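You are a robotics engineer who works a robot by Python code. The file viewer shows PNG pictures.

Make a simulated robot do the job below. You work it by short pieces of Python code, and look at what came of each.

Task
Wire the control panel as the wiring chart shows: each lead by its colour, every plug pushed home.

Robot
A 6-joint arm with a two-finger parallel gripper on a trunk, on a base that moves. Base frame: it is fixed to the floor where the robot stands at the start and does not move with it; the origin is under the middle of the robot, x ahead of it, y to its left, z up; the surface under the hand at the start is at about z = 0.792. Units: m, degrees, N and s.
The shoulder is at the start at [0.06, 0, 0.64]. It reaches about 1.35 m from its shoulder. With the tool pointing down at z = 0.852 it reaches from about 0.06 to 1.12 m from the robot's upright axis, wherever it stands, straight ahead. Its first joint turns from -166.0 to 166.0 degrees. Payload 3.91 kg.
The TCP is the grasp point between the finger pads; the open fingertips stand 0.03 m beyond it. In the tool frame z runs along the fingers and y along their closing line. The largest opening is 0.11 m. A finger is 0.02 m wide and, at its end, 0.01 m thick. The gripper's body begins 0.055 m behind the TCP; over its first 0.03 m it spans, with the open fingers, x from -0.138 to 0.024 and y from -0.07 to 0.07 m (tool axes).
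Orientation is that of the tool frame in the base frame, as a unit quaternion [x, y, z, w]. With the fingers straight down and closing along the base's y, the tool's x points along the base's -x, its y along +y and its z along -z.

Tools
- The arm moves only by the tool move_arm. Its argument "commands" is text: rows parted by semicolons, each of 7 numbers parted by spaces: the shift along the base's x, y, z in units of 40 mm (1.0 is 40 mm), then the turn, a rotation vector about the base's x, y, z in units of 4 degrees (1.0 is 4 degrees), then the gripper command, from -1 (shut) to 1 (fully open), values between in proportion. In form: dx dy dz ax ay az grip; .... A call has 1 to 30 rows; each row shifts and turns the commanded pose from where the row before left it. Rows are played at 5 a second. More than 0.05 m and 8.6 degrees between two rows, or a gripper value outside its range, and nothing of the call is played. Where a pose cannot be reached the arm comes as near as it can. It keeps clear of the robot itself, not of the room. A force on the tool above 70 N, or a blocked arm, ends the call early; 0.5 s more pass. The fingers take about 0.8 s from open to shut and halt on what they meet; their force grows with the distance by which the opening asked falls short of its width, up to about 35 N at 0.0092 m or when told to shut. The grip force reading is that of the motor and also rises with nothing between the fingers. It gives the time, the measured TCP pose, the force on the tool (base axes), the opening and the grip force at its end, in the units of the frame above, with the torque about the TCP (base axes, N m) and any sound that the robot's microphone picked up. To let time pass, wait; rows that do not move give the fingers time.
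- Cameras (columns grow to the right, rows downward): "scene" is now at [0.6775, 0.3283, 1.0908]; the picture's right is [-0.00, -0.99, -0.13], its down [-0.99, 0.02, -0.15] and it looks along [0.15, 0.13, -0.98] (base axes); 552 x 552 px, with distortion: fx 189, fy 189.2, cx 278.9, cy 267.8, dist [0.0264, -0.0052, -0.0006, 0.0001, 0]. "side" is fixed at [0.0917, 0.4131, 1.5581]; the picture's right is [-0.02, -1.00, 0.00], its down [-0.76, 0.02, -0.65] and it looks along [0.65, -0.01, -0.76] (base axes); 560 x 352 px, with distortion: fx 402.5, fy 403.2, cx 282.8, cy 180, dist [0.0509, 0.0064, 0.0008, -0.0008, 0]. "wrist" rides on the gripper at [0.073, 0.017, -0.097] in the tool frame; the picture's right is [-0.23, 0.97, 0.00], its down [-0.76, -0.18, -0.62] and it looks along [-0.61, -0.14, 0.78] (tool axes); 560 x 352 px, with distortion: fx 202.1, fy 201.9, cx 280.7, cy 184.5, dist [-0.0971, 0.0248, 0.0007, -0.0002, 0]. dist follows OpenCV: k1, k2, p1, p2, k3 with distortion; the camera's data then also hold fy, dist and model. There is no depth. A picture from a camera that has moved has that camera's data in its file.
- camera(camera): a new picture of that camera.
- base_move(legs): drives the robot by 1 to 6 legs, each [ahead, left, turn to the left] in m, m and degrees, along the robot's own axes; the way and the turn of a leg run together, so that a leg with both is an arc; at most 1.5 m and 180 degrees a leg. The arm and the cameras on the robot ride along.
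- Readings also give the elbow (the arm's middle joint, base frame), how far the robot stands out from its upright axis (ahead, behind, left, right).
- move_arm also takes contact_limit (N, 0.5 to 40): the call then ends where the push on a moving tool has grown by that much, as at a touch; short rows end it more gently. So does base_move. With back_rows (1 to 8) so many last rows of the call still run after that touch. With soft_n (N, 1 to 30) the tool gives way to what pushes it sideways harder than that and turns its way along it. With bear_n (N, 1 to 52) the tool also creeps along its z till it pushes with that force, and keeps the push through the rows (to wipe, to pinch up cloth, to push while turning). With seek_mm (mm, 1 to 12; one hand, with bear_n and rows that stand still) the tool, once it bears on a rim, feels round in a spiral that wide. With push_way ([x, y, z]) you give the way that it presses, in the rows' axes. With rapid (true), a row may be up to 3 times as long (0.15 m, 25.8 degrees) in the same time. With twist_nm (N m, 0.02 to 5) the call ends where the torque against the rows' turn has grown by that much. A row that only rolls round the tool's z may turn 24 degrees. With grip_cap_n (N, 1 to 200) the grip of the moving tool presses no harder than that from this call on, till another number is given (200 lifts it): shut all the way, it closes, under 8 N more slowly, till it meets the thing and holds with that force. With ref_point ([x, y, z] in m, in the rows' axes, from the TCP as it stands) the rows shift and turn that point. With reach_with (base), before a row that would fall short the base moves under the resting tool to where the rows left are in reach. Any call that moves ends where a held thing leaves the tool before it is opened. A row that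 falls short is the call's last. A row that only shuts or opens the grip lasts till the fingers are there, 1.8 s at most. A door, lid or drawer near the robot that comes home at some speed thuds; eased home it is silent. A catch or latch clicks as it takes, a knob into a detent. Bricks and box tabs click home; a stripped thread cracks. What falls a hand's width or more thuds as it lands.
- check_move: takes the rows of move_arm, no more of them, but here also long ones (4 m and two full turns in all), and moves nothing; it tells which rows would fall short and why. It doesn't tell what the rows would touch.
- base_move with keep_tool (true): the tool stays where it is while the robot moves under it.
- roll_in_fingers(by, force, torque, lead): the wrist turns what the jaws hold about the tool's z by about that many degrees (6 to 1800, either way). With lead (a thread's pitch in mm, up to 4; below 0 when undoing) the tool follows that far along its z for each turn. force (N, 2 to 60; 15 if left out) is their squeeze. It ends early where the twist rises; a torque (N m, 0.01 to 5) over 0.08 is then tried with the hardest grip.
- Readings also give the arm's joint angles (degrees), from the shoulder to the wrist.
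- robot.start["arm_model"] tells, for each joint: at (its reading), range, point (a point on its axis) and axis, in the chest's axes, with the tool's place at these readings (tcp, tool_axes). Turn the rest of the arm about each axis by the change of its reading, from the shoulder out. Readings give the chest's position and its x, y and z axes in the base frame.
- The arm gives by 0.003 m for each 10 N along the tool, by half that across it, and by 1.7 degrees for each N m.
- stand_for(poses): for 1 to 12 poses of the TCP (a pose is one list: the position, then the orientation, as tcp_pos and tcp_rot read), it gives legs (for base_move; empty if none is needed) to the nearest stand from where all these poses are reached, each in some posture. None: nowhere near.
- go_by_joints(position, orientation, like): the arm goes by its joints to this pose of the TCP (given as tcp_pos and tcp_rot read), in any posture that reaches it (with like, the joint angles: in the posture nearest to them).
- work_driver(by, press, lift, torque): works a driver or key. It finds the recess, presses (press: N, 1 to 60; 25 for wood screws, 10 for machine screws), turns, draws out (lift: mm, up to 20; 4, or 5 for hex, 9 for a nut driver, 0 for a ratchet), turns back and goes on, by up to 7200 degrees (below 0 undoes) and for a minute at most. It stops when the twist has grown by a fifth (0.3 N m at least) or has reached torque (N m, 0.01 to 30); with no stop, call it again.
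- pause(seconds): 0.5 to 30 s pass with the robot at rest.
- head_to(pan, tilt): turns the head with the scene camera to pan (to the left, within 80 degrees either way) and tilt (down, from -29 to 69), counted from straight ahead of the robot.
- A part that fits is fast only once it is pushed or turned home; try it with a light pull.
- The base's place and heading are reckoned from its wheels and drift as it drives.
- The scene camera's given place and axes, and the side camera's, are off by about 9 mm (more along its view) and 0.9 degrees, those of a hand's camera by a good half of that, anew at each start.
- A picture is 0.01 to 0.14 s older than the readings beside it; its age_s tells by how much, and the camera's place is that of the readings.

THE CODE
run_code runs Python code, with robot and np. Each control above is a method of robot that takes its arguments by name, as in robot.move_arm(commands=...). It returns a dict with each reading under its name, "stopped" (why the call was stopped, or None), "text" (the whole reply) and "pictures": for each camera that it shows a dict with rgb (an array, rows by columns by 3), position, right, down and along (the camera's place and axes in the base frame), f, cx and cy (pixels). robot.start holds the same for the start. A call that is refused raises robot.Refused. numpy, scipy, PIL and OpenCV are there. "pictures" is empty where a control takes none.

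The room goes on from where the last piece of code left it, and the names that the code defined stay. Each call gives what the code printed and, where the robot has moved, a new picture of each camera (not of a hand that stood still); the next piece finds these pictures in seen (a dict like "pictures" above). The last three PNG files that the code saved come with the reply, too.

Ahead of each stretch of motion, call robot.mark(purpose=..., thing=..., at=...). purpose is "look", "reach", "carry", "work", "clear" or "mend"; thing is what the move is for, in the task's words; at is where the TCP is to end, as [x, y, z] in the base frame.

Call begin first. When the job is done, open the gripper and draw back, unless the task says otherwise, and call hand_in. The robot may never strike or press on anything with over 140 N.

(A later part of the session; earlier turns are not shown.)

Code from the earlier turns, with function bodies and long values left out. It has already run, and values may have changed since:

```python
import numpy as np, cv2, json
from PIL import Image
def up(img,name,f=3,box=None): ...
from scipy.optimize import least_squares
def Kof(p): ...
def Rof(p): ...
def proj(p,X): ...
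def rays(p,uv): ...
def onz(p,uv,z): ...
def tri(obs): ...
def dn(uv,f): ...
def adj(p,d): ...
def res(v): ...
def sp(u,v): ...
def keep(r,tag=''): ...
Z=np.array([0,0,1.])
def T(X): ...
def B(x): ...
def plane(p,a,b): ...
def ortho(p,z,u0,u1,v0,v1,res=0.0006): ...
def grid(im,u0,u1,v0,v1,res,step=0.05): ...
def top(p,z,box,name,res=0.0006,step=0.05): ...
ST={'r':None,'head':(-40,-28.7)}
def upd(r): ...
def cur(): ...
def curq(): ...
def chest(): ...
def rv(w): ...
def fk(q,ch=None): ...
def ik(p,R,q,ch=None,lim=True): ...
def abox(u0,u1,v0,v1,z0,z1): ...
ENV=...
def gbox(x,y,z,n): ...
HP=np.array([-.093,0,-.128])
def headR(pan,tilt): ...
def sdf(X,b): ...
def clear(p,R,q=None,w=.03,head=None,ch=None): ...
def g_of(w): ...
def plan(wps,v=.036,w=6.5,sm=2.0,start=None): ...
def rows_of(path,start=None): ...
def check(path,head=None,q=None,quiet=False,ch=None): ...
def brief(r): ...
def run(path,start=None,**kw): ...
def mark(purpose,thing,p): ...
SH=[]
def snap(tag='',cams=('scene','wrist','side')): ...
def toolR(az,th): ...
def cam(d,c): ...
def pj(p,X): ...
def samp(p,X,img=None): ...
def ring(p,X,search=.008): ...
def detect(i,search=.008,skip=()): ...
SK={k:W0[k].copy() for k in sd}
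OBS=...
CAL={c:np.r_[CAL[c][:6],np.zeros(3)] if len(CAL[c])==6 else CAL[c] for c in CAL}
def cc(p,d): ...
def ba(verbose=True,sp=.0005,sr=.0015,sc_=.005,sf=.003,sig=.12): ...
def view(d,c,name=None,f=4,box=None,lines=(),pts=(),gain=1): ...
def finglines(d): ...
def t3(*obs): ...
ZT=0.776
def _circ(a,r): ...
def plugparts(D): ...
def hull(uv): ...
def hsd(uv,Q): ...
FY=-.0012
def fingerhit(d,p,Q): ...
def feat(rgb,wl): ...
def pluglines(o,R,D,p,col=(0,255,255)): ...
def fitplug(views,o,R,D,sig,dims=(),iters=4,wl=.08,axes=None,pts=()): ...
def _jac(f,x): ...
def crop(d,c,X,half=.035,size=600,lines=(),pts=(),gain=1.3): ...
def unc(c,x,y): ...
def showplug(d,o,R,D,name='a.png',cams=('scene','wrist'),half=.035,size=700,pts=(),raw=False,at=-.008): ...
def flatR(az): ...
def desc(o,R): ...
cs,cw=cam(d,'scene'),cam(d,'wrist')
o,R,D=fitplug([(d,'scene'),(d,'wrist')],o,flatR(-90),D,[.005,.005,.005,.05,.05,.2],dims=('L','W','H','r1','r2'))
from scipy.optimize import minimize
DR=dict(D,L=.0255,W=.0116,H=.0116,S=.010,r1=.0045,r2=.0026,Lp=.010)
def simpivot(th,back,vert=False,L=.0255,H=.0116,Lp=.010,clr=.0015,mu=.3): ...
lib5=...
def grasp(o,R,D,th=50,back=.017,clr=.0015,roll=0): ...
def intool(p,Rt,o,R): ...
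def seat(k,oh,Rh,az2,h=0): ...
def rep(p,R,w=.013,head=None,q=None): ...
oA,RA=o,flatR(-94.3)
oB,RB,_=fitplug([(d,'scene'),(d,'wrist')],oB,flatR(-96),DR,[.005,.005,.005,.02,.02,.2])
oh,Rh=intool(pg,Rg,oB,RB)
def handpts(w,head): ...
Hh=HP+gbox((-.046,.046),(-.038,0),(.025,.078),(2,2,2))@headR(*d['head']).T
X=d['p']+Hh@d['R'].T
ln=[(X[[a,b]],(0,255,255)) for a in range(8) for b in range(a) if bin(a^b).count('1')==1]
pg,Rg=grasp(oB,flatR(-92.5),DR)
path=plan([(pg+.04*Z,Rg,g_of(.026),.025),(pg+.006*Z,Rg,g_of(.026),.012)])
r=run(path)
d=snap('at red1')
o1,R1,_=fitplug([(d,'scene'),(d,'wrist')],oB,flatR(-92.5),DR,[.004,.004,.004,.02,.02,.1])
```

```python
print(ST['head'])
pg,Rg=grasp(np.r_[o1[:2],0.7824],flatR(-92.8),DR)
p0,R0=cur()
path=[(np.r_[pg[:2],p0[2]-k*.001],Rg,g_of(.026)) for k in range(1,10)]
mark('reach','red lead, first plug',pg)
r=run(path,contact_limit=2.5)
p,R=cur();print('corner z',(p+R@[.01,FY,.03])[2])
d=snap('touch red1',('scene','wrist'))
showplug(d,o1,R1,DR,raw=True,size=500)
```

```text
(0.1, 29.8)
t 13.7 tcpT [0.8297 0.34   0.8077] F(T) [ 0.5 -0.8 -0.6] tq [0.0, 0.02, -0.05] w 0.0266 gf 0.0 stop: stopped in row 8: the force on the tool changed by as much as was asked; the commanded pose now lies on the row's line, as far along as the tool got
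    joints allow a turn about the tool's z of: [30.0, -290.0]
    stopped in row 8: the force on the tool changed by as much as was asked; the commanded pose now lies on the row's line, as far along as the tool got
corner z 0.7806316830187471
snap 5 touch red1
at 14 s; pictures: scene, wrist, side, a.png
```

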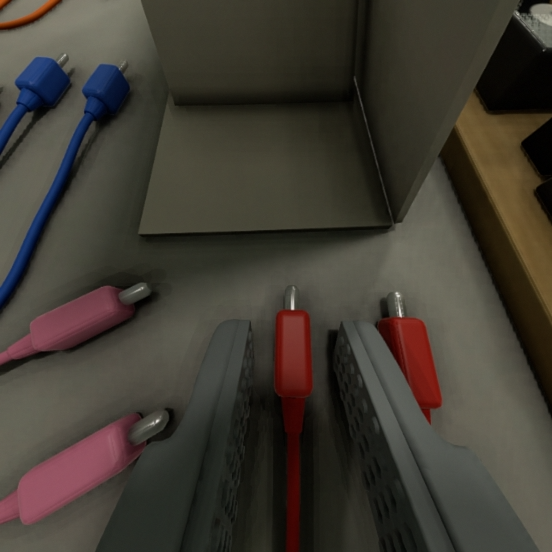

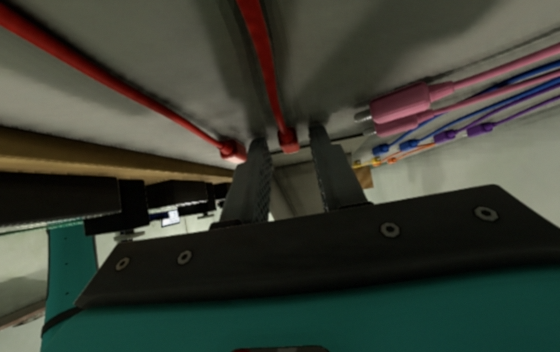

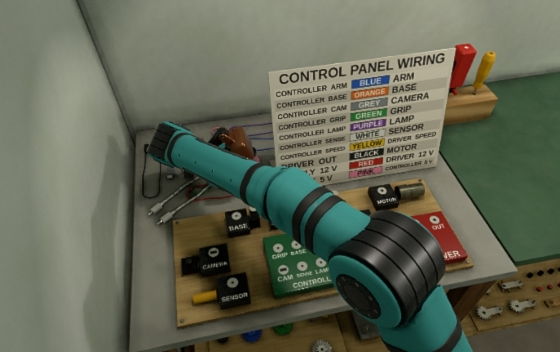

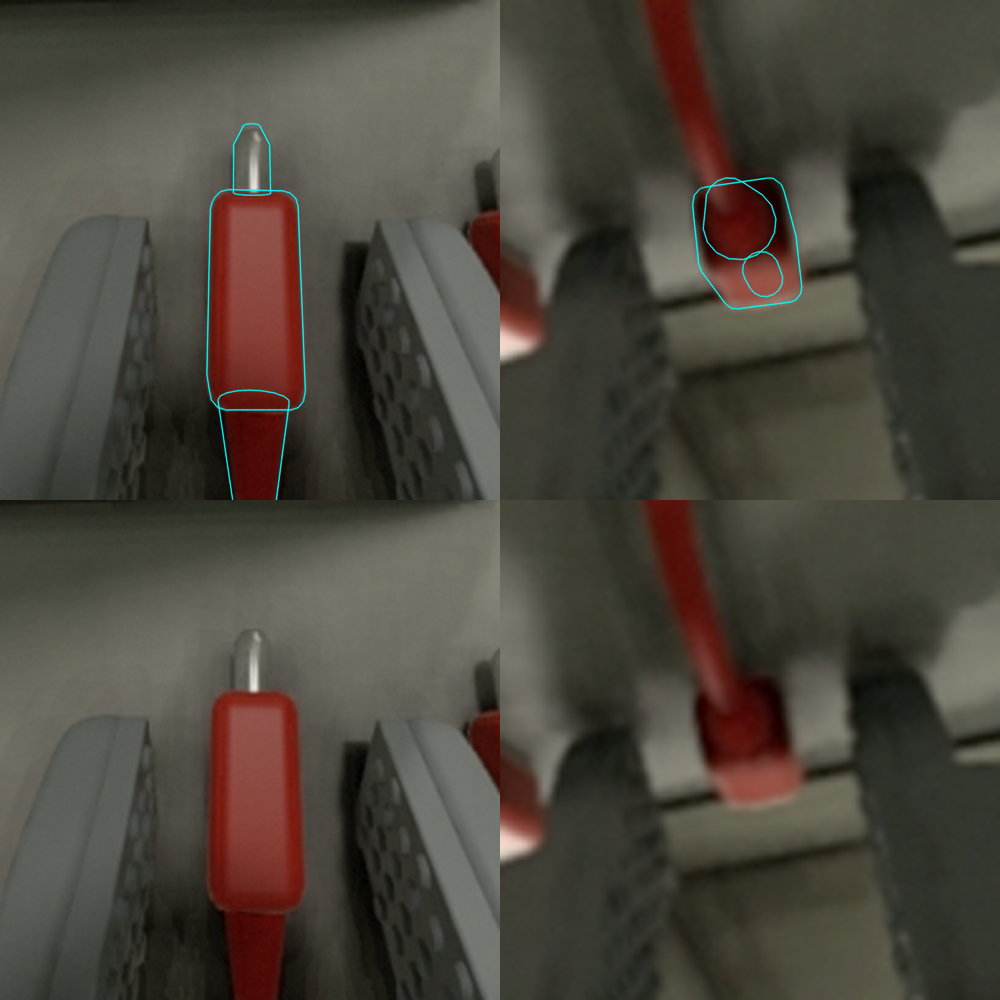

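```python
dz=.004;ZT=.780;ZB=.792
for k,(c,Rb,h) in list(ENV.items()):
    if not k.startswith('wall'):ENV[k]=(c+[0,0,dz],Rb,h)
def close(p=None,R=None,**kw):
    p0,R0=cur();p=p0 if p is None else p;R=R0 if R is None else R
    return run([(p,R,ST['g']),(p,R,-1),(p,R,-1)] if np.linalg.norm(p-p0)>1e-5 else [(p,R,-1),(p,R,-1)],**kw)
p,R=cur()
mark('reach','red lead, first plug',p)
r=close()
d=snap('closed red1',('scene','wrist'))
o1,R1,D1=fitplug([(d,'scene'),(d,'wrist')],o1,R1,DR,[.002,.002,.001,.05,.05,.05]);desc(o1,R1)
oh,Rh=intool(*cur(),o1,R1);print(oh,Rh[:,0])
if 0.008<r['grip_width']<0.013:
    p,R=cur();W1=B([.74,.35,.99])
    path=plan([(p+B([0,.01,.04]),R,-1,.02),(W1,toolR(-90,15),-1,.03)]);em,wst,_=check(path)
    mark('carry','red lead, first plug to DRIVER 12 V',seat('d12V',oh,Rh,-90)[0])
    r=run(path);d=snap('lift red1')
    view(d,'side','a.png',3);view(d,'scene','b.png',2);view(d,'wrist','c.png',2)
```

```text
t 14.4 tcpT [0.8292 0.3395 0.8084] F(T) [ 0.7  0.3 -0.5] tq [-0.01, 0.03, 0.04] w 0.0109 gf 35.3 stop: None
    mean force: [-0.13, -0.18, 0.05]
    joints allow a turn about the tool's z of: [30.0, -290.0]
snap 6 closed red1
 fit: moved mm [-0.4 -0.7 -0.3] deg [-3.  -0.1  0.8] +- [0.1 0.1 0.2] [0.6 0.6 0.2] views 2 rms 0.15
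 plug front [0.8271 0.3064 0.7849] az -92.2 pitch 0.8 roll 1.0
[-0.0036 -0.0006  0.0405] [-0.6588  0.0039  0.7523]
10 rows; ikerr 0.0000 q end [-43.  20.  74. -13.  94. 121.] max dq [1. 3. 1. 5. 2. 1.] | J5 [ 94. 104.]
  clear: {'fing': '6 table@0', 'body': '45 baseb@0', 'wcam': '21 table@0', 'head': '32 chart@5'}
t 16.9 tcpT [0.741  0.3486 0.9896] F(T) [ 0.3 -0.4  0.1] tq [-0.03, -0.02, -0.01] w 0.0107 gf 34.9 stop: None
    joints allow a turn about the tool's z of: [50.0, -290.0]
snap 7 lift red1
at 17 s; pictures: scene, wrist, side, a.png, b.png, c.png
```

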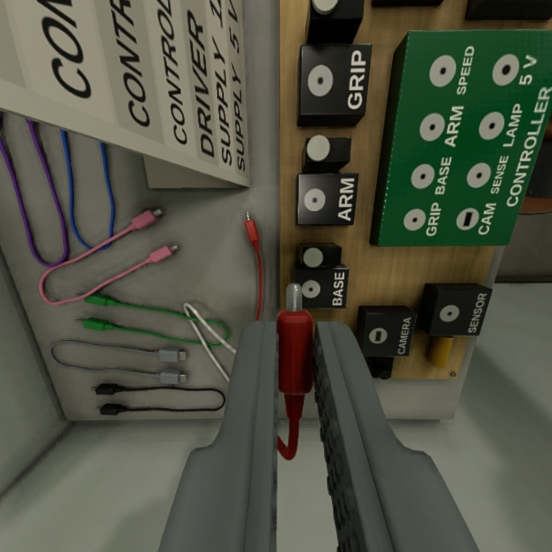

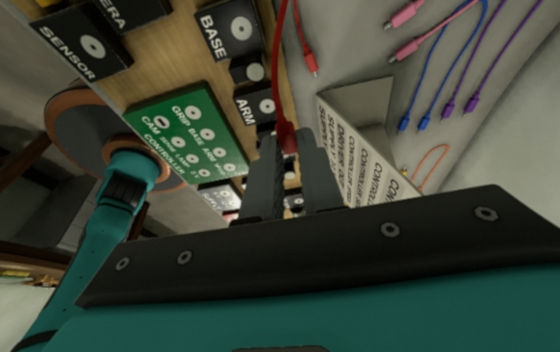

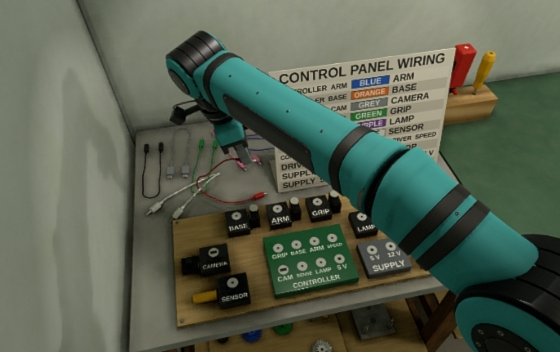

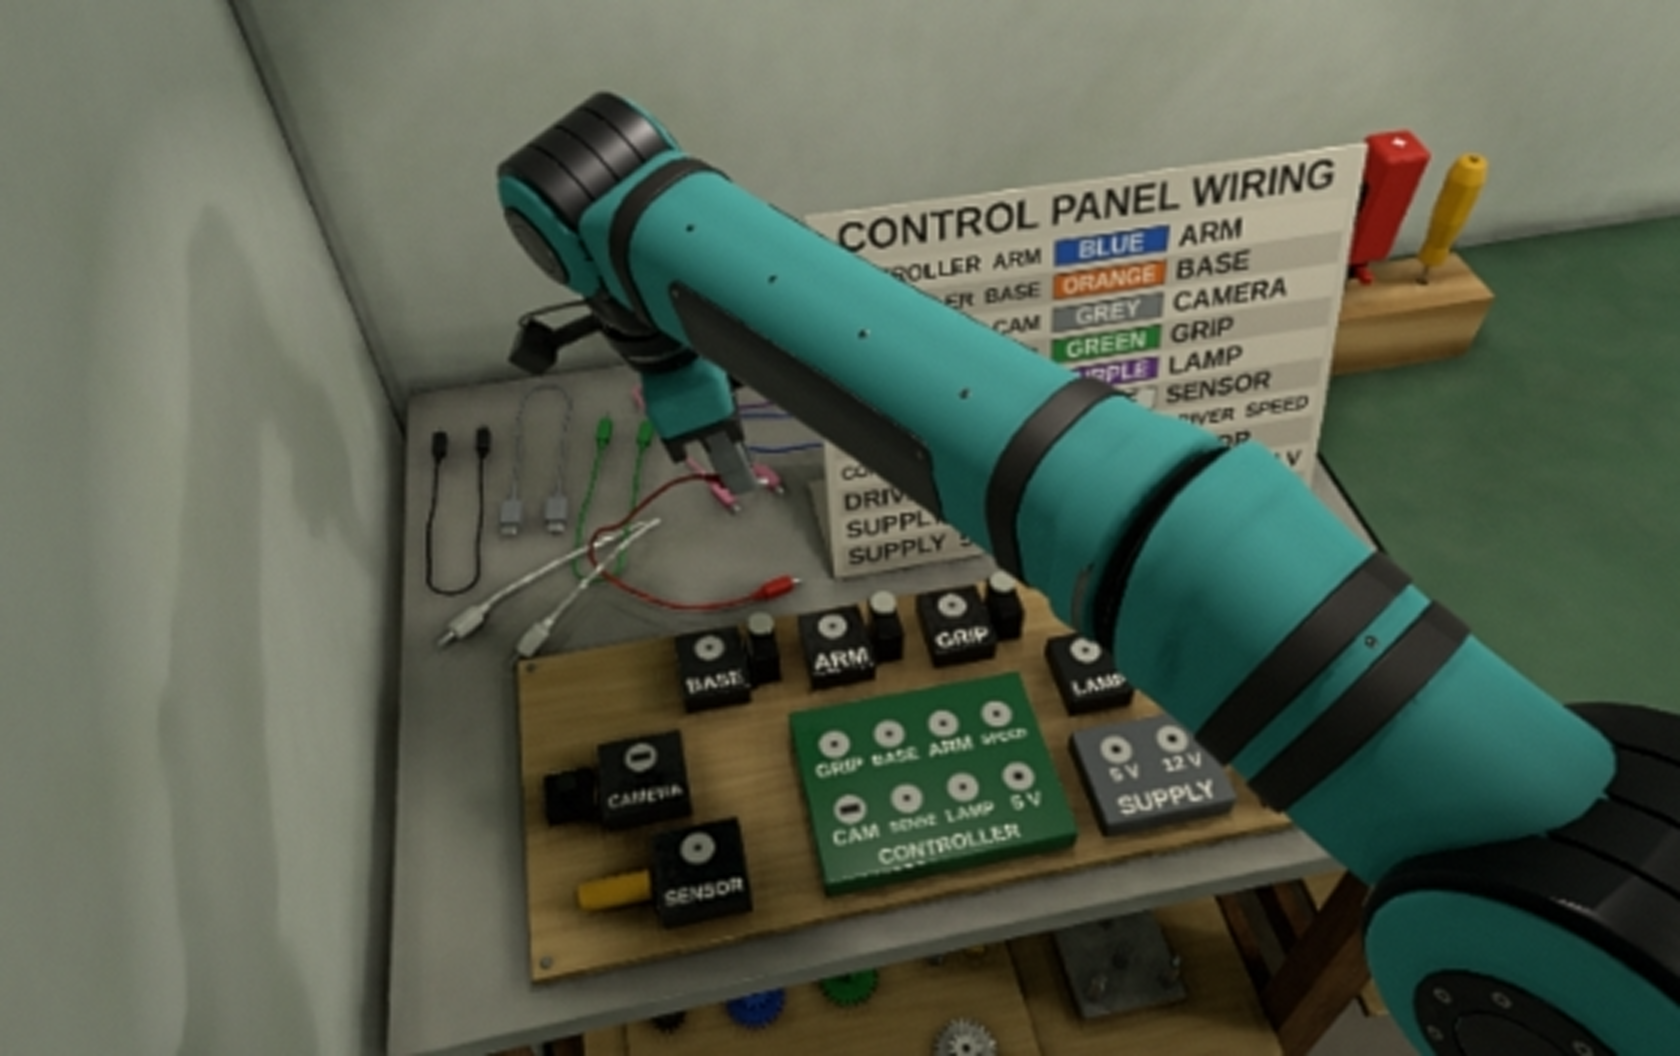

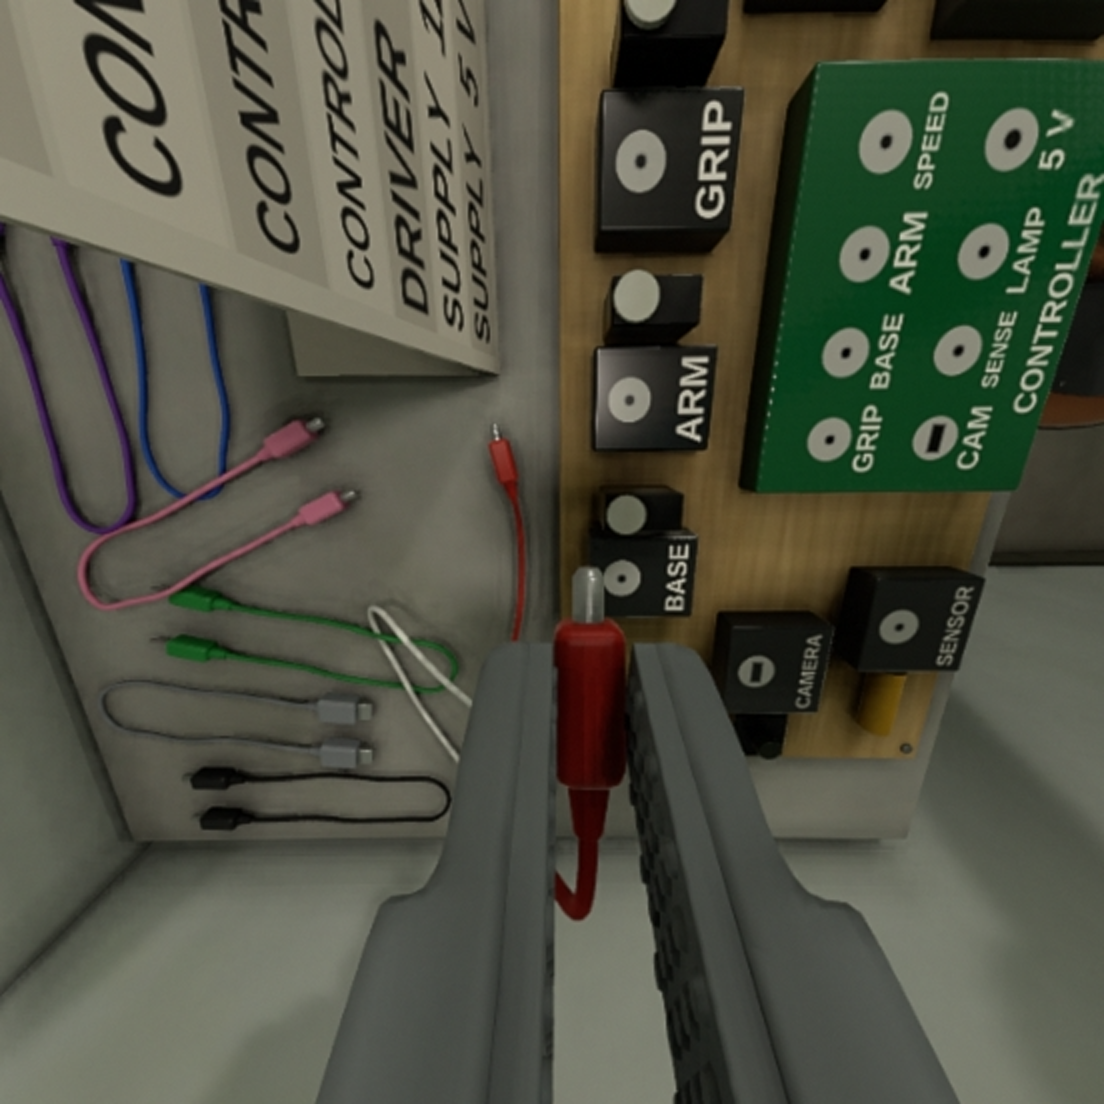

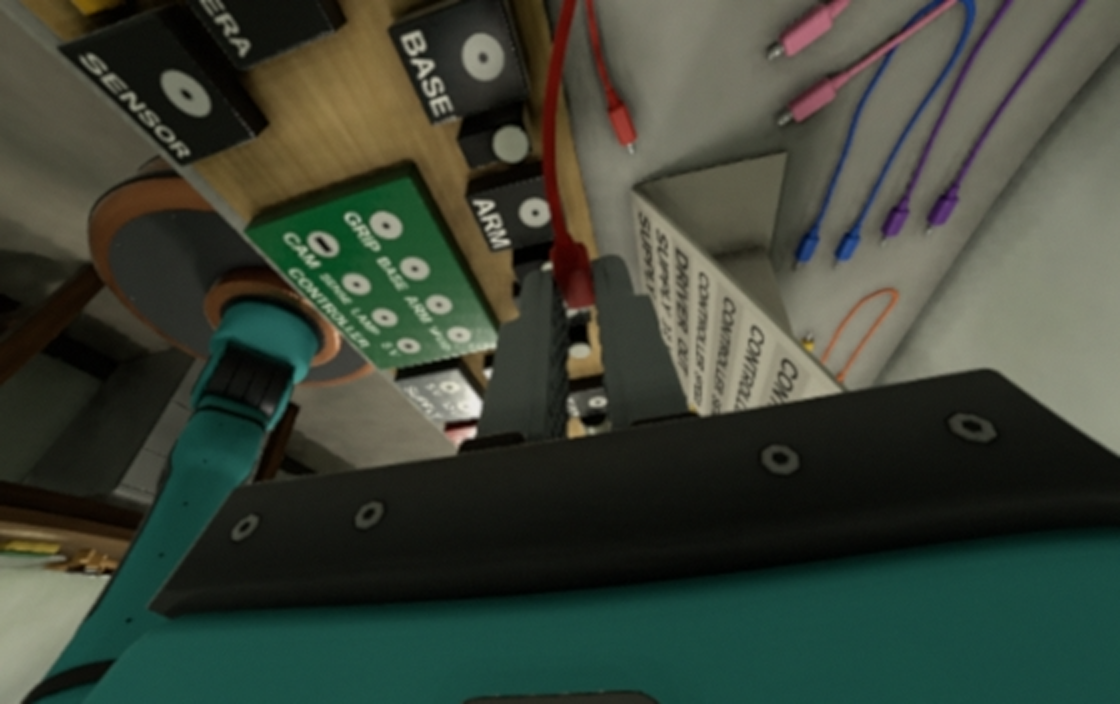

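```python
path=plan([(B([.755,.43,1.08]),toolR(-90,0),-1,.025),(B([.75,.41,1.20]),toolR(-90,-20),-1,.022)]);em,wst,_=check(path)
r=run(path);d=snap('lift2 red1')
view(d,'side','a.png',5,(100,40,380,260));view(d,'wrist','c.png',2)
```

```text
13 rows; ikerr 0.0000 q end [-38.  23.  48.  18.  99. 122.] max dq [1. 1. 3. 3. 1. 0.] | J5 [94. 99.]
  clear: {}
t 21.6 tcpT [0.7491 0.4124 1.1986] F(T) [ 0.5 -0.6 -1.3] tq [-0.04, -0.01, 0.04] w 0.0107 gf 35.2 stop: None
    joints allow a turn about the tool's z of: [50.0, -290.0]
snap 8 lift2 red1
at 22 s; pictures: scene, wrist, side, a.png, c.png
```

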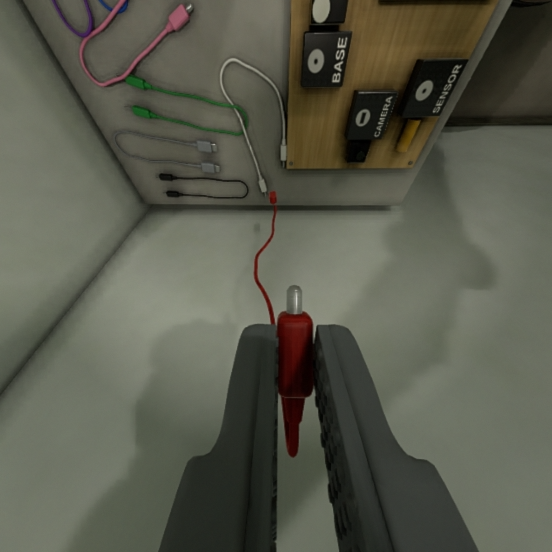

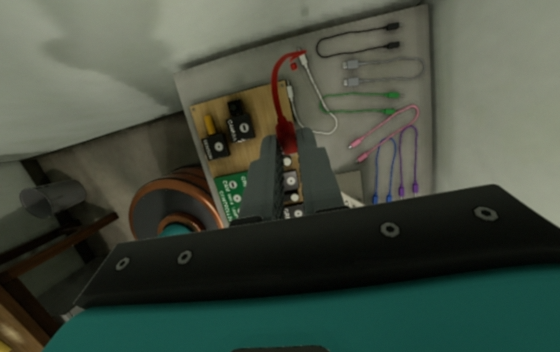

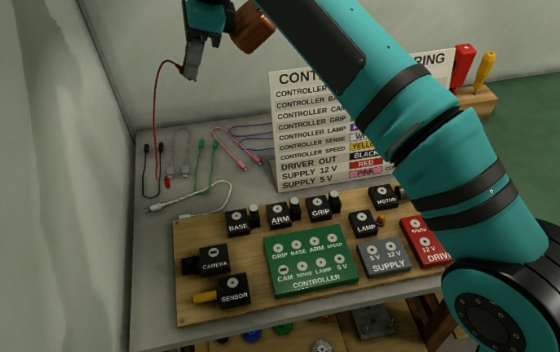

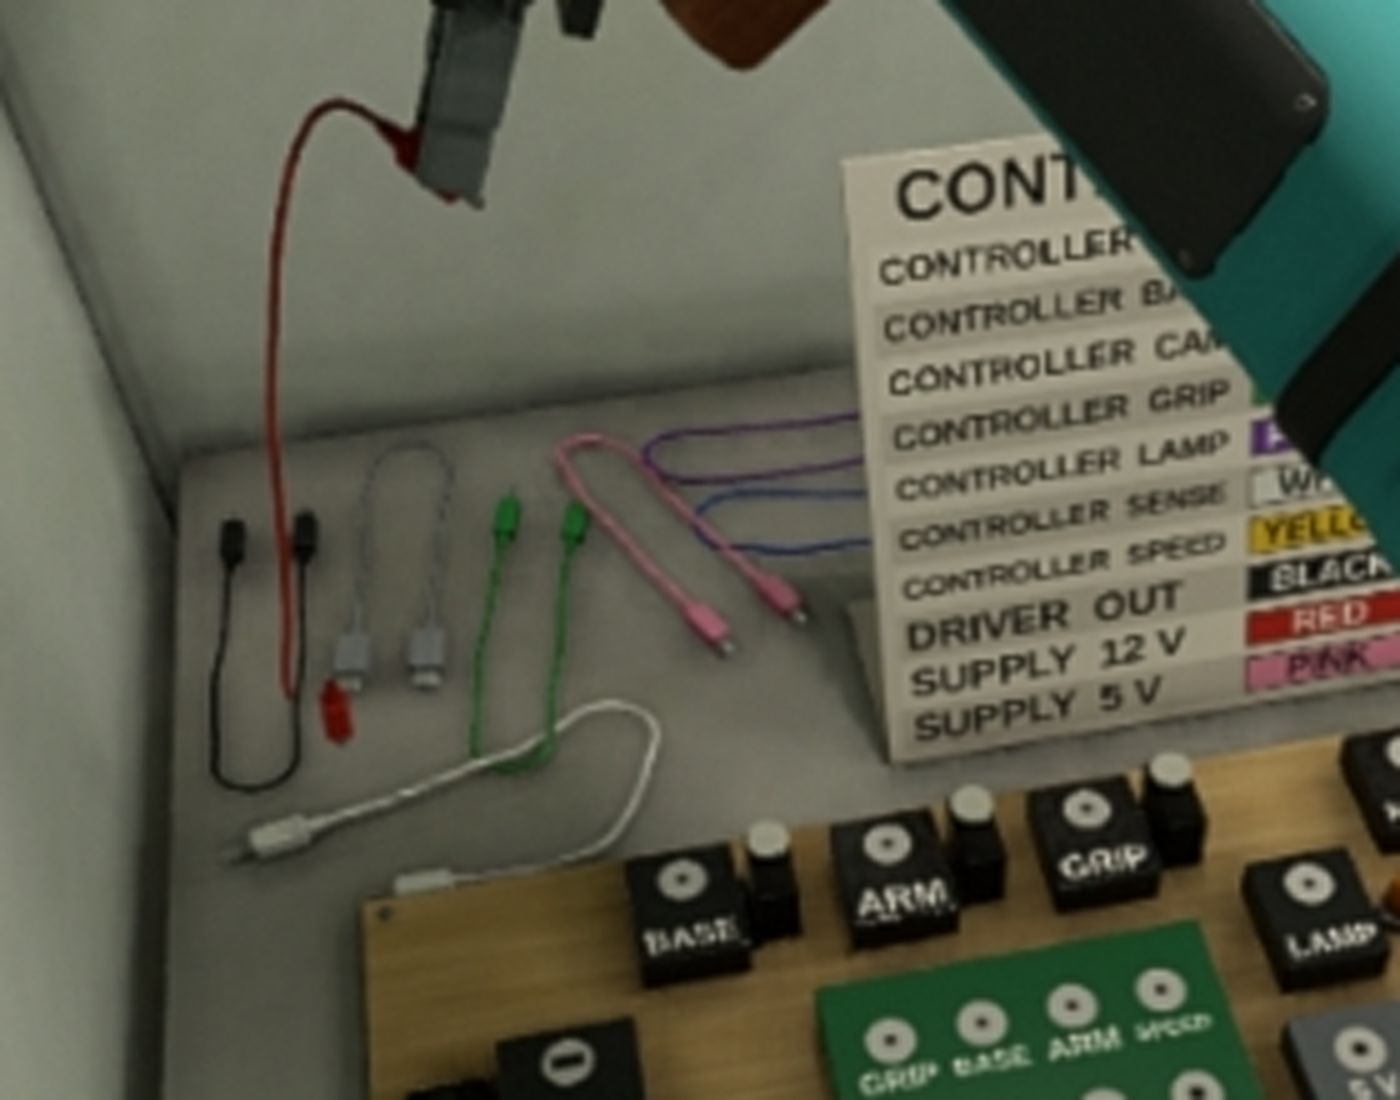

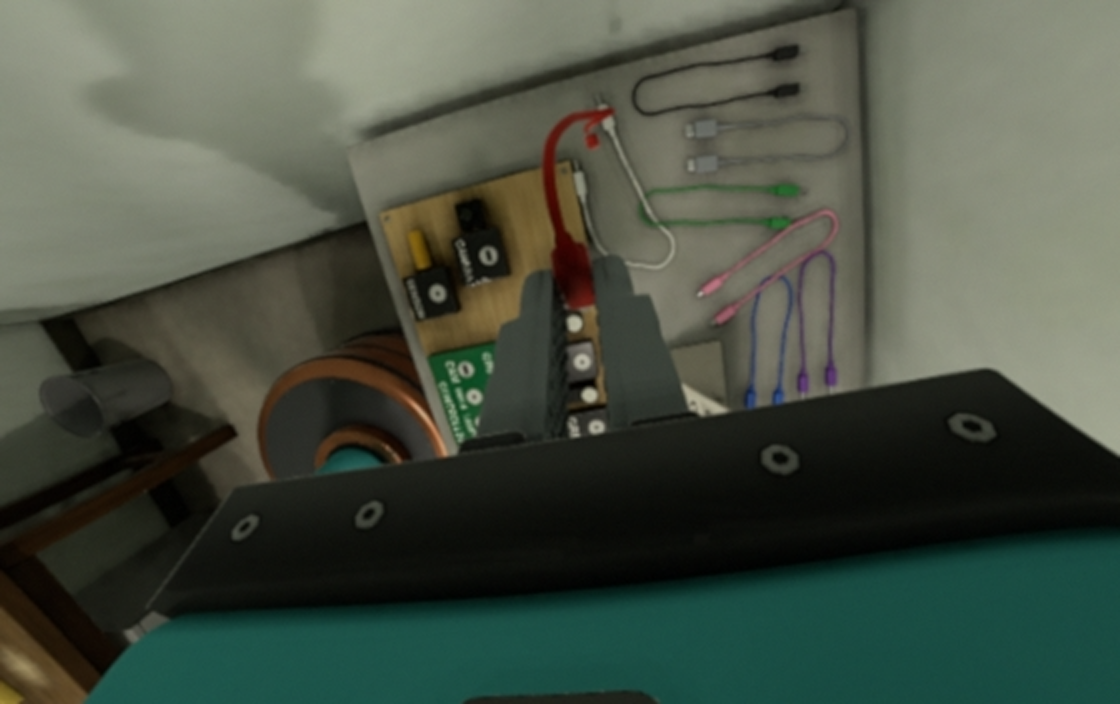

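```python
lib6=r'''
def ckey(d,c):
    if c!='scene':return c
    k='scene' if abs(d['head'][1]-29.8)<1 and abs(d['head'][0])<1 else 'scene%d_%d'%(round(d['head'][0]),round(d['head'][1]))
    if k not in CAL:CAL[k]=CAL['scene'].copy()
    return k
def cam(d,c): return cc(d[c],CAL[ckey(d,c)])
def detect(i,search=.006,skip=(),cams=('scene','wrist','side')):
    d=SH[i];n=0
    for key in [k for k in OBS if k[0]==i]:del OBS[key]
    for c in cams:
        if c not in d or (c=='side' and i>0):continue
        p=cam(d,c)
        for k in SK:
            if k in skip:continue
            o=ring(p,SK[k],search)
            if o is not None:OBS[(i,c,k)]=o[0];n+=1
    return n
def ba(verbose=True,sp=.0005,sr=.0015,sc_=.001,sf=.0005,sig=.12,zs=None):
    ks=list(SK);grp={}
    for (i,c,k),uv in OBS.items():grp.setdefault((i,c),[]).append((ks.index(k),uv))
    ids=sorted({i for i,c in grp});cks=sorted({ckey(SH[i],c) for i,c in grp});m=9*len(cks);n0=m+2*len(ks)+1
    G={key:([a for a,b in L],np.array([b for a,b in L])) for key,L in grp.items()}
    def res(v,split=False):
        X=np.c_[v[m:n0-1].reshape(-1,2),np.full(len(ks),v[n0-1])];r=[];D={}
        for (i,c),(ix,uv) in G.items():
            j=cks.index(ckey(SH[i],c));p=cc(SH[i][c],v[9*j:9*j+9]);Xs=X[ix]
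            if c!='side':
                e=v[n0+6*ids.index(i):][:6];Xs=(Xs-SH[i]['p'])@rv(e[3:])+SH[i]['p']-e[:3]
            e=pj(p,Xs)-uv;dist=np.linalg.norm(Xs-p['position'],axis=1);r.append((e/np.hypot(sig,.0001*200/dist)[:,None]).ravel());D[i,c]=e
        if split:return D
        for j,c in enumerate(cks):
            r+=[v[9*j:9*j+3]/np.array([.005,.005,.009]),v[9*j+3:9*j+6]/.01,v[9*j+6:9*j+8]/sc_,v[9*j+8:9*j+9]/sf]
            if c.startswith('scene') and c!='scene':
                j0=cks.index('scene');r+=[(v[9*j:9*j+6]-v[9*j0:9*j0+6])/np.r_[[.003]*3,[.005]*3]]
        E=v[n0:].reshape(-1,6);r+=[E[:,:3].ravel()/sp,E[:,3:].ravel()/sr]
        if zs:r.append([(v[n0-1]-zs)/.0003])
        return np.concatenate(r)
    v0=np.r_[np.concatenate([CAL[c] for c in cks]),np.ravel([SK[k][:2] for k in ks]),SK[ks[0]][2],np.zeros(6*len(ids))]
    so=least_squares(res,v0,loss='soft_l1',f_scale=2,x_scale=.001,max_nfev=15);v=so.x
    for j,c in enumerate(cks):CAL[c]=v[9*j:9*j+9]
    for j,k in enumerate(ks):SK[k]=np.r_[v[m+2*j:m+2+2*j],v[n0-1]]
    if verbose:
        sd_=np.sqrt(np.diag(np.linalg.inv(so.jac.T@so.jac)))
        for j,c in enumerate(cks):print(c,np.round(CAL[c]*1000,1),'+-',np.round(sd_[9*j:9*j+6]*1000,1))
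        print('zs',v[n0-1],sd_[n0-1],'cost',so.cost);D=res(v,True)
        for (i,c),e in D.items():print(i,c,len(e),'rms %.2f max %.2f'%(np.sqrt((e**2).mean()),np.abs(e).max()),np.round(v[n0+6*ids.index(i):][:6]*1000,1))
'''
open('lib6.py','w').write(lib6);exec(lib6)
d=snap('hang red')
for it in range(2):
    for i in (0,2,3,7,8):detect(i)
    for key in [k for k in OBS if k[0]==1]:del OBS[key]
    ba(it==1)
for k in ('d12V','s12V','cGRIP','BASE'):print(k,T(SK[k]))
view(d,'side','a.png',6,(120,40,260,230));view(d,'scene','b.png',5,(200,140,340,340))
```

```text
snap 9 hang red
scene [-4.8 -7.3 16.  -5.9 -4.3 -5.5 -0.2 -0.1 -0. ] +- [0.6 0.9 1.  1.4 1.4 2. ]
scene0_25 [-4.  -6.  16.1 -6.5 -2.3 -2.9 -0.6 -0.2  0. ] +- [0.6 0.9 0.9 1.2 1.1 2. ]
scene8_-9 [-4.4 -5.5 16.4 -4.9 -3.3 -4.3 -0.2 -0.1  0. ] +- [0.7 0.7 0.9 1.7 1.3 2. ]
side [-4.   2.9 -4.9 -0.9 -0.1 -7.5  0.1 -0.1 -0. ] +- [2.  2.  4.4 2.  2.1 1.6]
wrist [-4.4  5.3 10.8 -2.7 -8.3  2.2  0.1 -0.6  0. ] +- [0.8 1.2 1.4 1.6 1.7 1.6]
zs 0.8122363557655284 0.00157171838230708 cost 29.66840295188222
0 scene 19 rms 0.03 max 0.08 [-0.1 -0.2  0.6 -0.7  0.2  0.3]
0 wrist 19 rms 0.05 max 0.13 [-0.1 -0.2  0.6 -0.7  0.2  0.3]
0 side 20 rms 0.04 max 0.11 [-0.1 -0.2  0.6 -0.7  0.2  0.3]
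2 scene 20 rms 0.04 max 0.07 [ 0.3  0.5 -0.4  1.9 -0.2  0.6]
3 scene 14 rms 0.03 max 0.07 [ 0.7 -0.4 -0.3 -0.1  0.4  0.7]
3 wrist 4 rms 0.07 max 0.14 [ 0.7 -0.4 -0.3 -0.1  0.4  0.7]
7 scene 13 rms 0.03 max 0.06 [-0.6  0.1  0.1  0.9  0.1 -0.9]
7 wrist 11 rms 0.04 max 0.13 [-0.6  0.1  0.1  0.9  0.1 -0.9]
8 scene 3 rms 0.03 max 0.06 [-0.2 -0.1  0.1 -0.5  0.8 -0.4]
8 wrist 5 rms 0.06 max 0.12 [-0.2 -0.1  0.1 -0.5  0.8 -0.4]
d12V [ 0.5588 -0.0092  0.8122]
s12V [0.5627 0.0671 0.8122]
cGRIP [0.6085 0.3037 0.8122]
BASE [0.7104 0.3791 0.8122]
at 25 s; pictures: a.png, b.png
```

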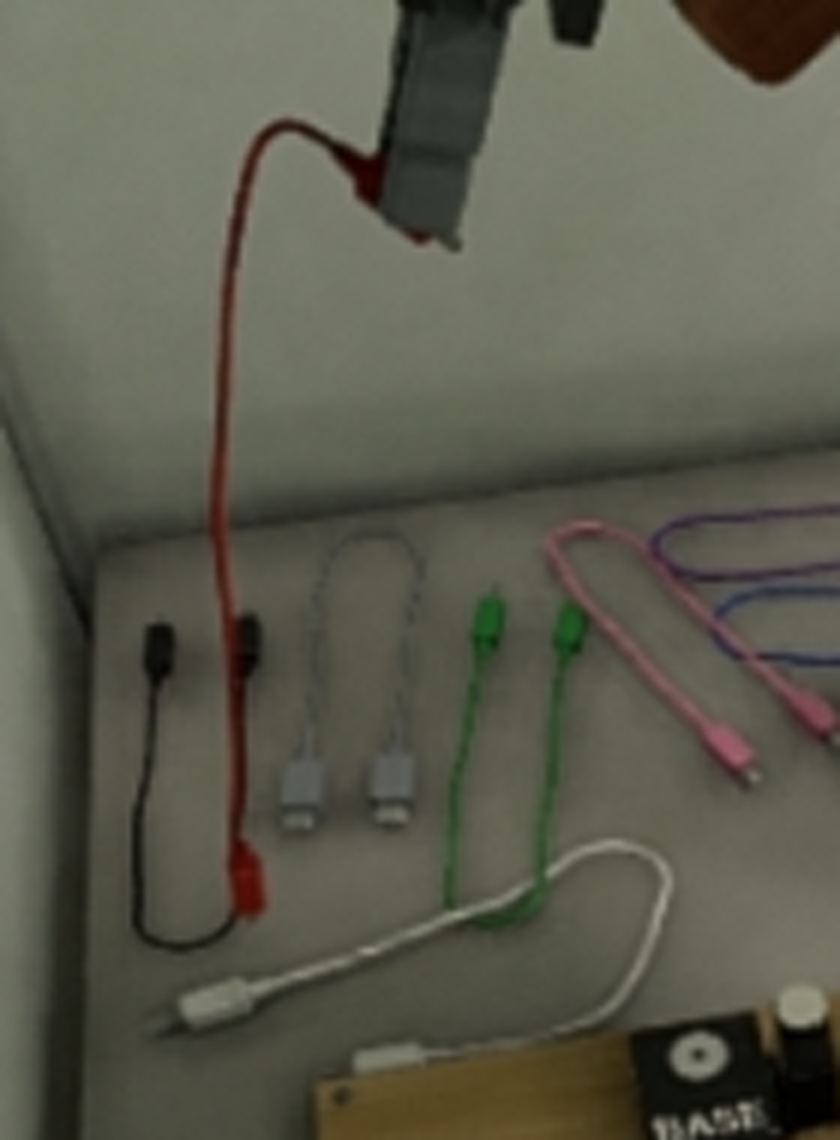

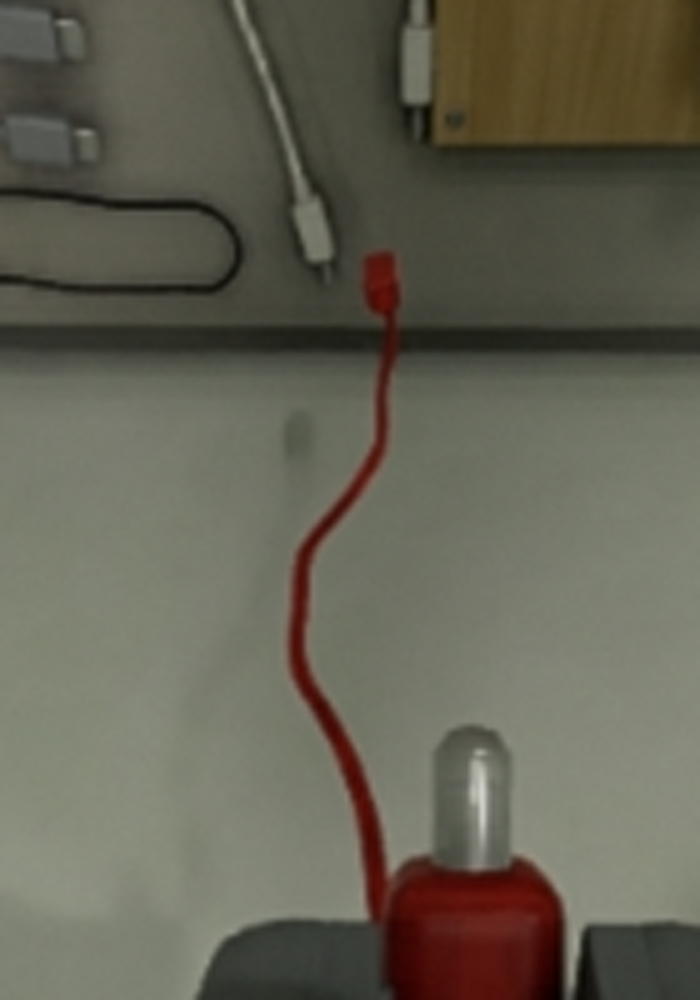

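```python
ZS=.8155
for it in range(2):
    ba(it==1,zs=ZS,sp=.0008,sr=.002)
    for i in (0,2,3,7,8):detect(i)
for k in SK:print(k,T(SK[k]),end='; ')
print()
d=SH[9]
print('hang',t3((cam(d,'side'),np.array([120,40])+dn((247,890),6)),(cam(d,'scene'),np.array([200,140])+dn((381,275),5))),'tcp',T(d['p']))
def fitheld(d,oh,Rh,D,dims=(),sig=(.003,.002,.003,.02,.12,.03),**kw):
    o,R,D2=fitplug([(d,'scene'),(d,'wrist')],d['p']+d['R']@oh,d['R']@Rh,D,list(sig),dims,**kw);oh,Rh=intool(d['p'],d['R'],o,R)
    print(' in hand',np.round(oh*1000,1),'lean %.1f side %.1f roll %.1f'%(np.degrees(np.arctan2(Rh[2,0],-Rh[0,0])),np.degrees(Rh[1,0]),np.degrees(Rh[1,2])),'tip',np.round((oh+Rh[:,0]*D['Lp'])*1000,1),{k:round(D2[k],4) for k in dims});return oh,Rh,D2
for i in (6,7,9):oh1,Rh1,D2=fitheld(SH[i],oh,Rh,DR,dims=('L','W','H','r1'))
showplug(d,d['p']+d['R']@oh1,d['R']@Rh1,D2,raw=True,size=600,half=.028)
```

```text
scene [-5.1 -7.6 14.3 -6.2 -3.8 -6.3 -0.1 -0.  -0. ] +- [0.8 1.  0.8 1.6 1.6 2.3]
scene0_25 [-4.2 -6.4 14.2 -6.6 -2.6 -3.5 -0.6 -0.2  0. ] +- [0.8 1.  0.9 1.4 1.4 2.3]
scene8_-9 [-4.8 -6.3 15.2 -5.2 -3.4 -5.  -0.2 -0.1  0. ] +- [0.8 0.7 1.2 2.  1.5 2.4]
side [-3.3  0.9 -0.6 -0.6 -0.8 -8.1  0.1 -0.1 -0. ] +- [2.1 1.8 3.9 2.  2.3 1.8]
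wrist [-3.9  7.4 11.2 -2.3 -7.9  1.5 -0.1 -0.5  0.1] +- [0.9 0.7 1.6 1.7 2.  2. ]
zs 0.8154397792579685 0.00029949207562375265 cost 27.566209083904614
0 scene 19 rms 0.03 max 0.08 [-0.1 -0.1  0.6 -0.6  0.2  0.4]
0 wrist 19 rms 0.05 max 0.14 [-0.1 -0.1  0.6 -0.6  0.2  0.4]
0 side 20 rms 0.04 max 0.11 [-0.1 -0.1  0.6 -0.6  0.2  0.4]
2 scene 20 rms 0.03 max 0.07 [ 0.2  0.7 -0.5  1.4 -0.   1. ]
3 scene 14 rms 0.03 max 0.07 [ 0.8 -1.4  0.1 -0.2  0.6  0.9]
3 wrist 4 rms 0.06 max 0.11 [ 0.8 -1.4  0.1 -0.2  0.6  0.9]
7 scene 13 rms 0.03 max 0.06 [-0.5  0.3  0.3  0.8 -0.2 -1.1]
7 wrist 11 rms 0.04 max 0.13 [-0.5  0.3  0.3  0.8 -0.2 -1.1]
8 scene 3 rms 0.03 max 0.05 [-0.4  0.2 -0.   0.   0.8 -0.7]
8 wrist 5 rms 0.06 max 0.12 [-0.4  0.2 -0.   0.   0.8 -0.7]
cGRIP [0.6098 0.303  0.8154]; cBASE [0.6099 0.2633 0.8154]; cARM [0.61   0.2234 0.8154]; cSPEED [0.6101 0.1836 0.8154]; cCAM [0.558  0.3029 0.8154]; cSENSE [0.5581 0.2632 0.8154]; cLAMP [0.5582 0.2233 0.8154]; c5V [0.5583 0.1835 0.8154]; s5V [0.5645 0.1098 0.8154]; s12V [0.5646 0.0681 0.8154]; dSPEED [ 0.6086 -0.0076  0.8154]; d12V [ 0.5608 -0.0078  0.8154]; dOUT [ 0.6088 -0.0534  0.8154]; BASE [0.711  0.378  0.8154]; ARM [0.7113 0.2834 0.8154]; GRIP [0.7115 0.1888 0.8154]; LAMP [0.65   0.102  0.8154]; MOTOR [0.712  0.0295 0.8154]; CAMERA [0.6283 0.4375 0.8154]; SENSOR [0.5517 0.4074 0.8154]; 
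hang (array([0.7645, 0.5262, 0.8865]), [array([0.2, 0.1]), array([-0.1,  0.3])]) tcp [0.7491 0.4124 1.1986]
 fit: moved mm [2.4 1.5 2.8] deg [ 0.7 -1.3  0.3] +- [0.1 0.1 0.3] [1.  1.  0.2] views 2 rms 0.13
 in hand [-7.3  0.9 40.4] lean 47.5 side 0.5 roll -1.9 tip [-14.    1.   47.8] {'L': np.float64(0.026), 'W': np.float64(0.0119), 'H': np.float64(0.0104), 'r1': np.float64(0.0046)}
 fit: moved mm [0.3 1.4 5.1] deg [ -1.  -17.5  -0. ] +- [0.1 0.1 0.5] [1.  1.8 0.3] views 2 rms 0.14
 in hand [-7.6  0.7 37.3] lean 31.3 side -0.0 roll -0.2 tip [-16.1   0.7  42.5] {'L': np.float64(0.0247), 'W': np.float64(0.0115), 'H': np.float64(0.0102), 'r1': np.float64(0.0036)}
 fit: moved mm [0.1 1.6 3.9] deg [-0.5 -6.2 -0.2] +- [0.1 0.1 0.5] [1.1 1.8 0.3] views 2 rms 0.23
 in hand [-6.6  1.  37.9] lean 42.6 side -0.0 roll -0.7 tip [-13.9   1.   44.7] {'L': np.float64(0.0255), 'W': np.float64(0.013), 'H': np.float64(0.006), 'r1': np.float64(0.0033)}
at 25 s; pictures: a.png
```

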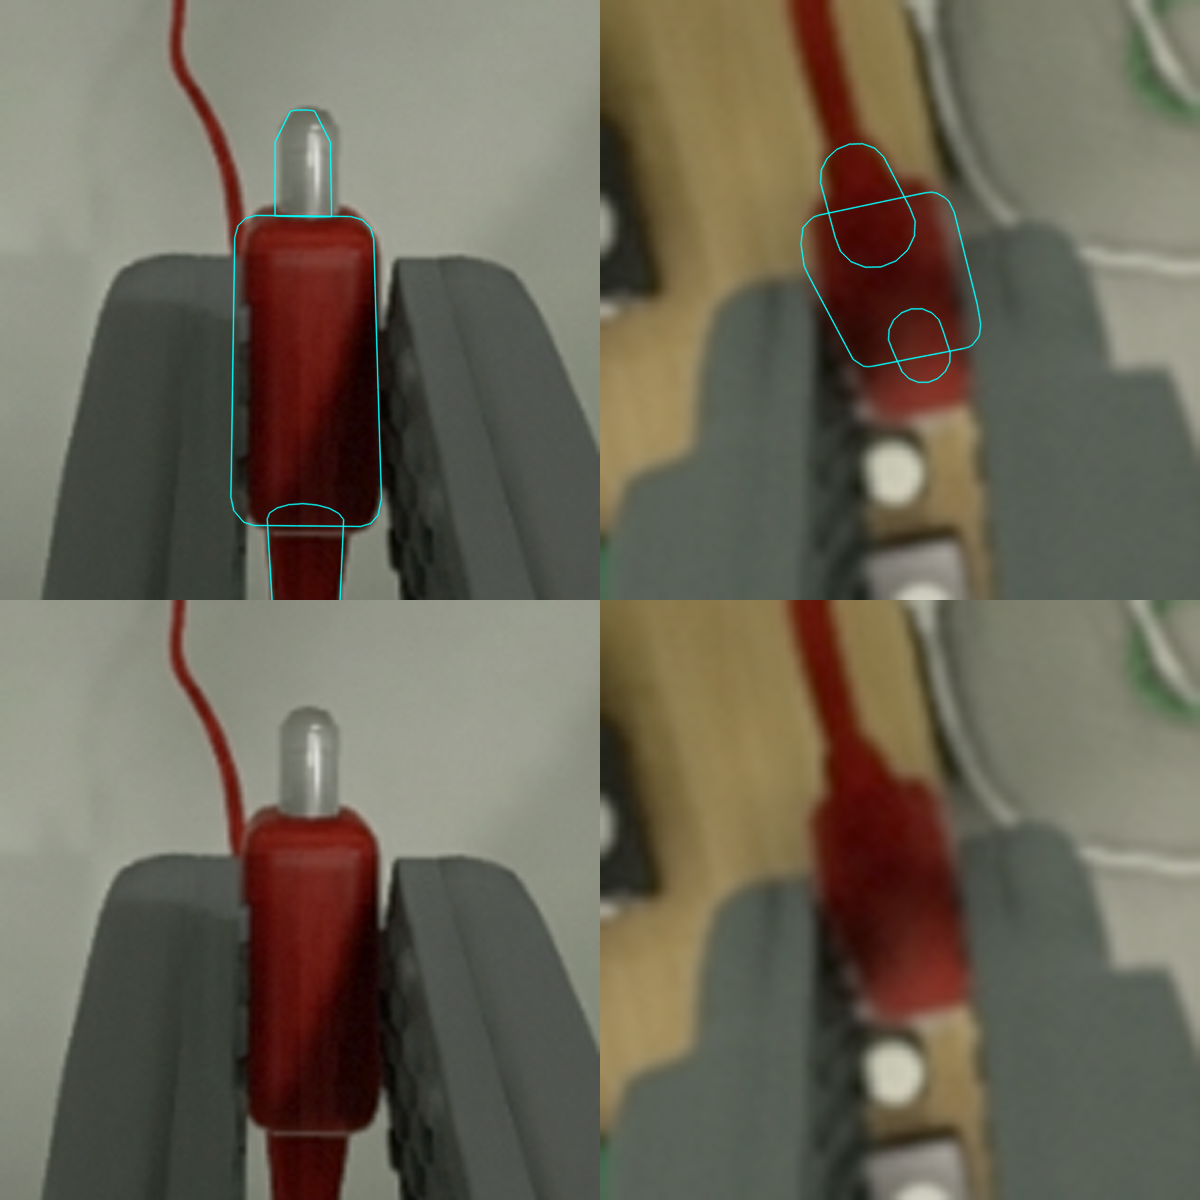

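```python
def zoom(i,c,box,f=10,gain=1.5):
    im=view(SH[i],c,None,f,box,gain=gain);x0,y0,x1,y1=box
    for x in range((x0//5+1)*5,x1,5):
        X=int((x-x0+.5)*f);cv2.line(im,(X,0),(X,8),(255,255,0),1)
        if x%10==0:cv2.putText(im,str(x),(X-14,22),0,.45,(255,255,0),1)
    for y in range((y0//5+1)*5,y1,5):
        Y=int((y-y0+.5)*f);cv2.line(im,(0,Y),(8,Y),(255,255,0),1)
        if y%10==0:cv2.putText(im,str(y),(10,Y+4),0,.45,(255,255,0),1)
    return im
Image.fromarray(np.vstack([zoom(4,'scene',(230,310,360,375)),zoom(7,'scene',(230,310,360,375))])).save('a.png')
Image.fromarray(np.vstack([zoom(3,'wrist',(235,115,345,175),12),zoom(4,'wrist',(235,115,345,175),12,2)])).save('b.png')
Image.fromarray(np.hstack([zoom(0,'wrist',(185,140,240,190),12),zoom(0,'wrist',(355,103,410,153),12)])).save('c.png')
```

```text
at 25 s; pictures: a.png, b.png, c.png
```

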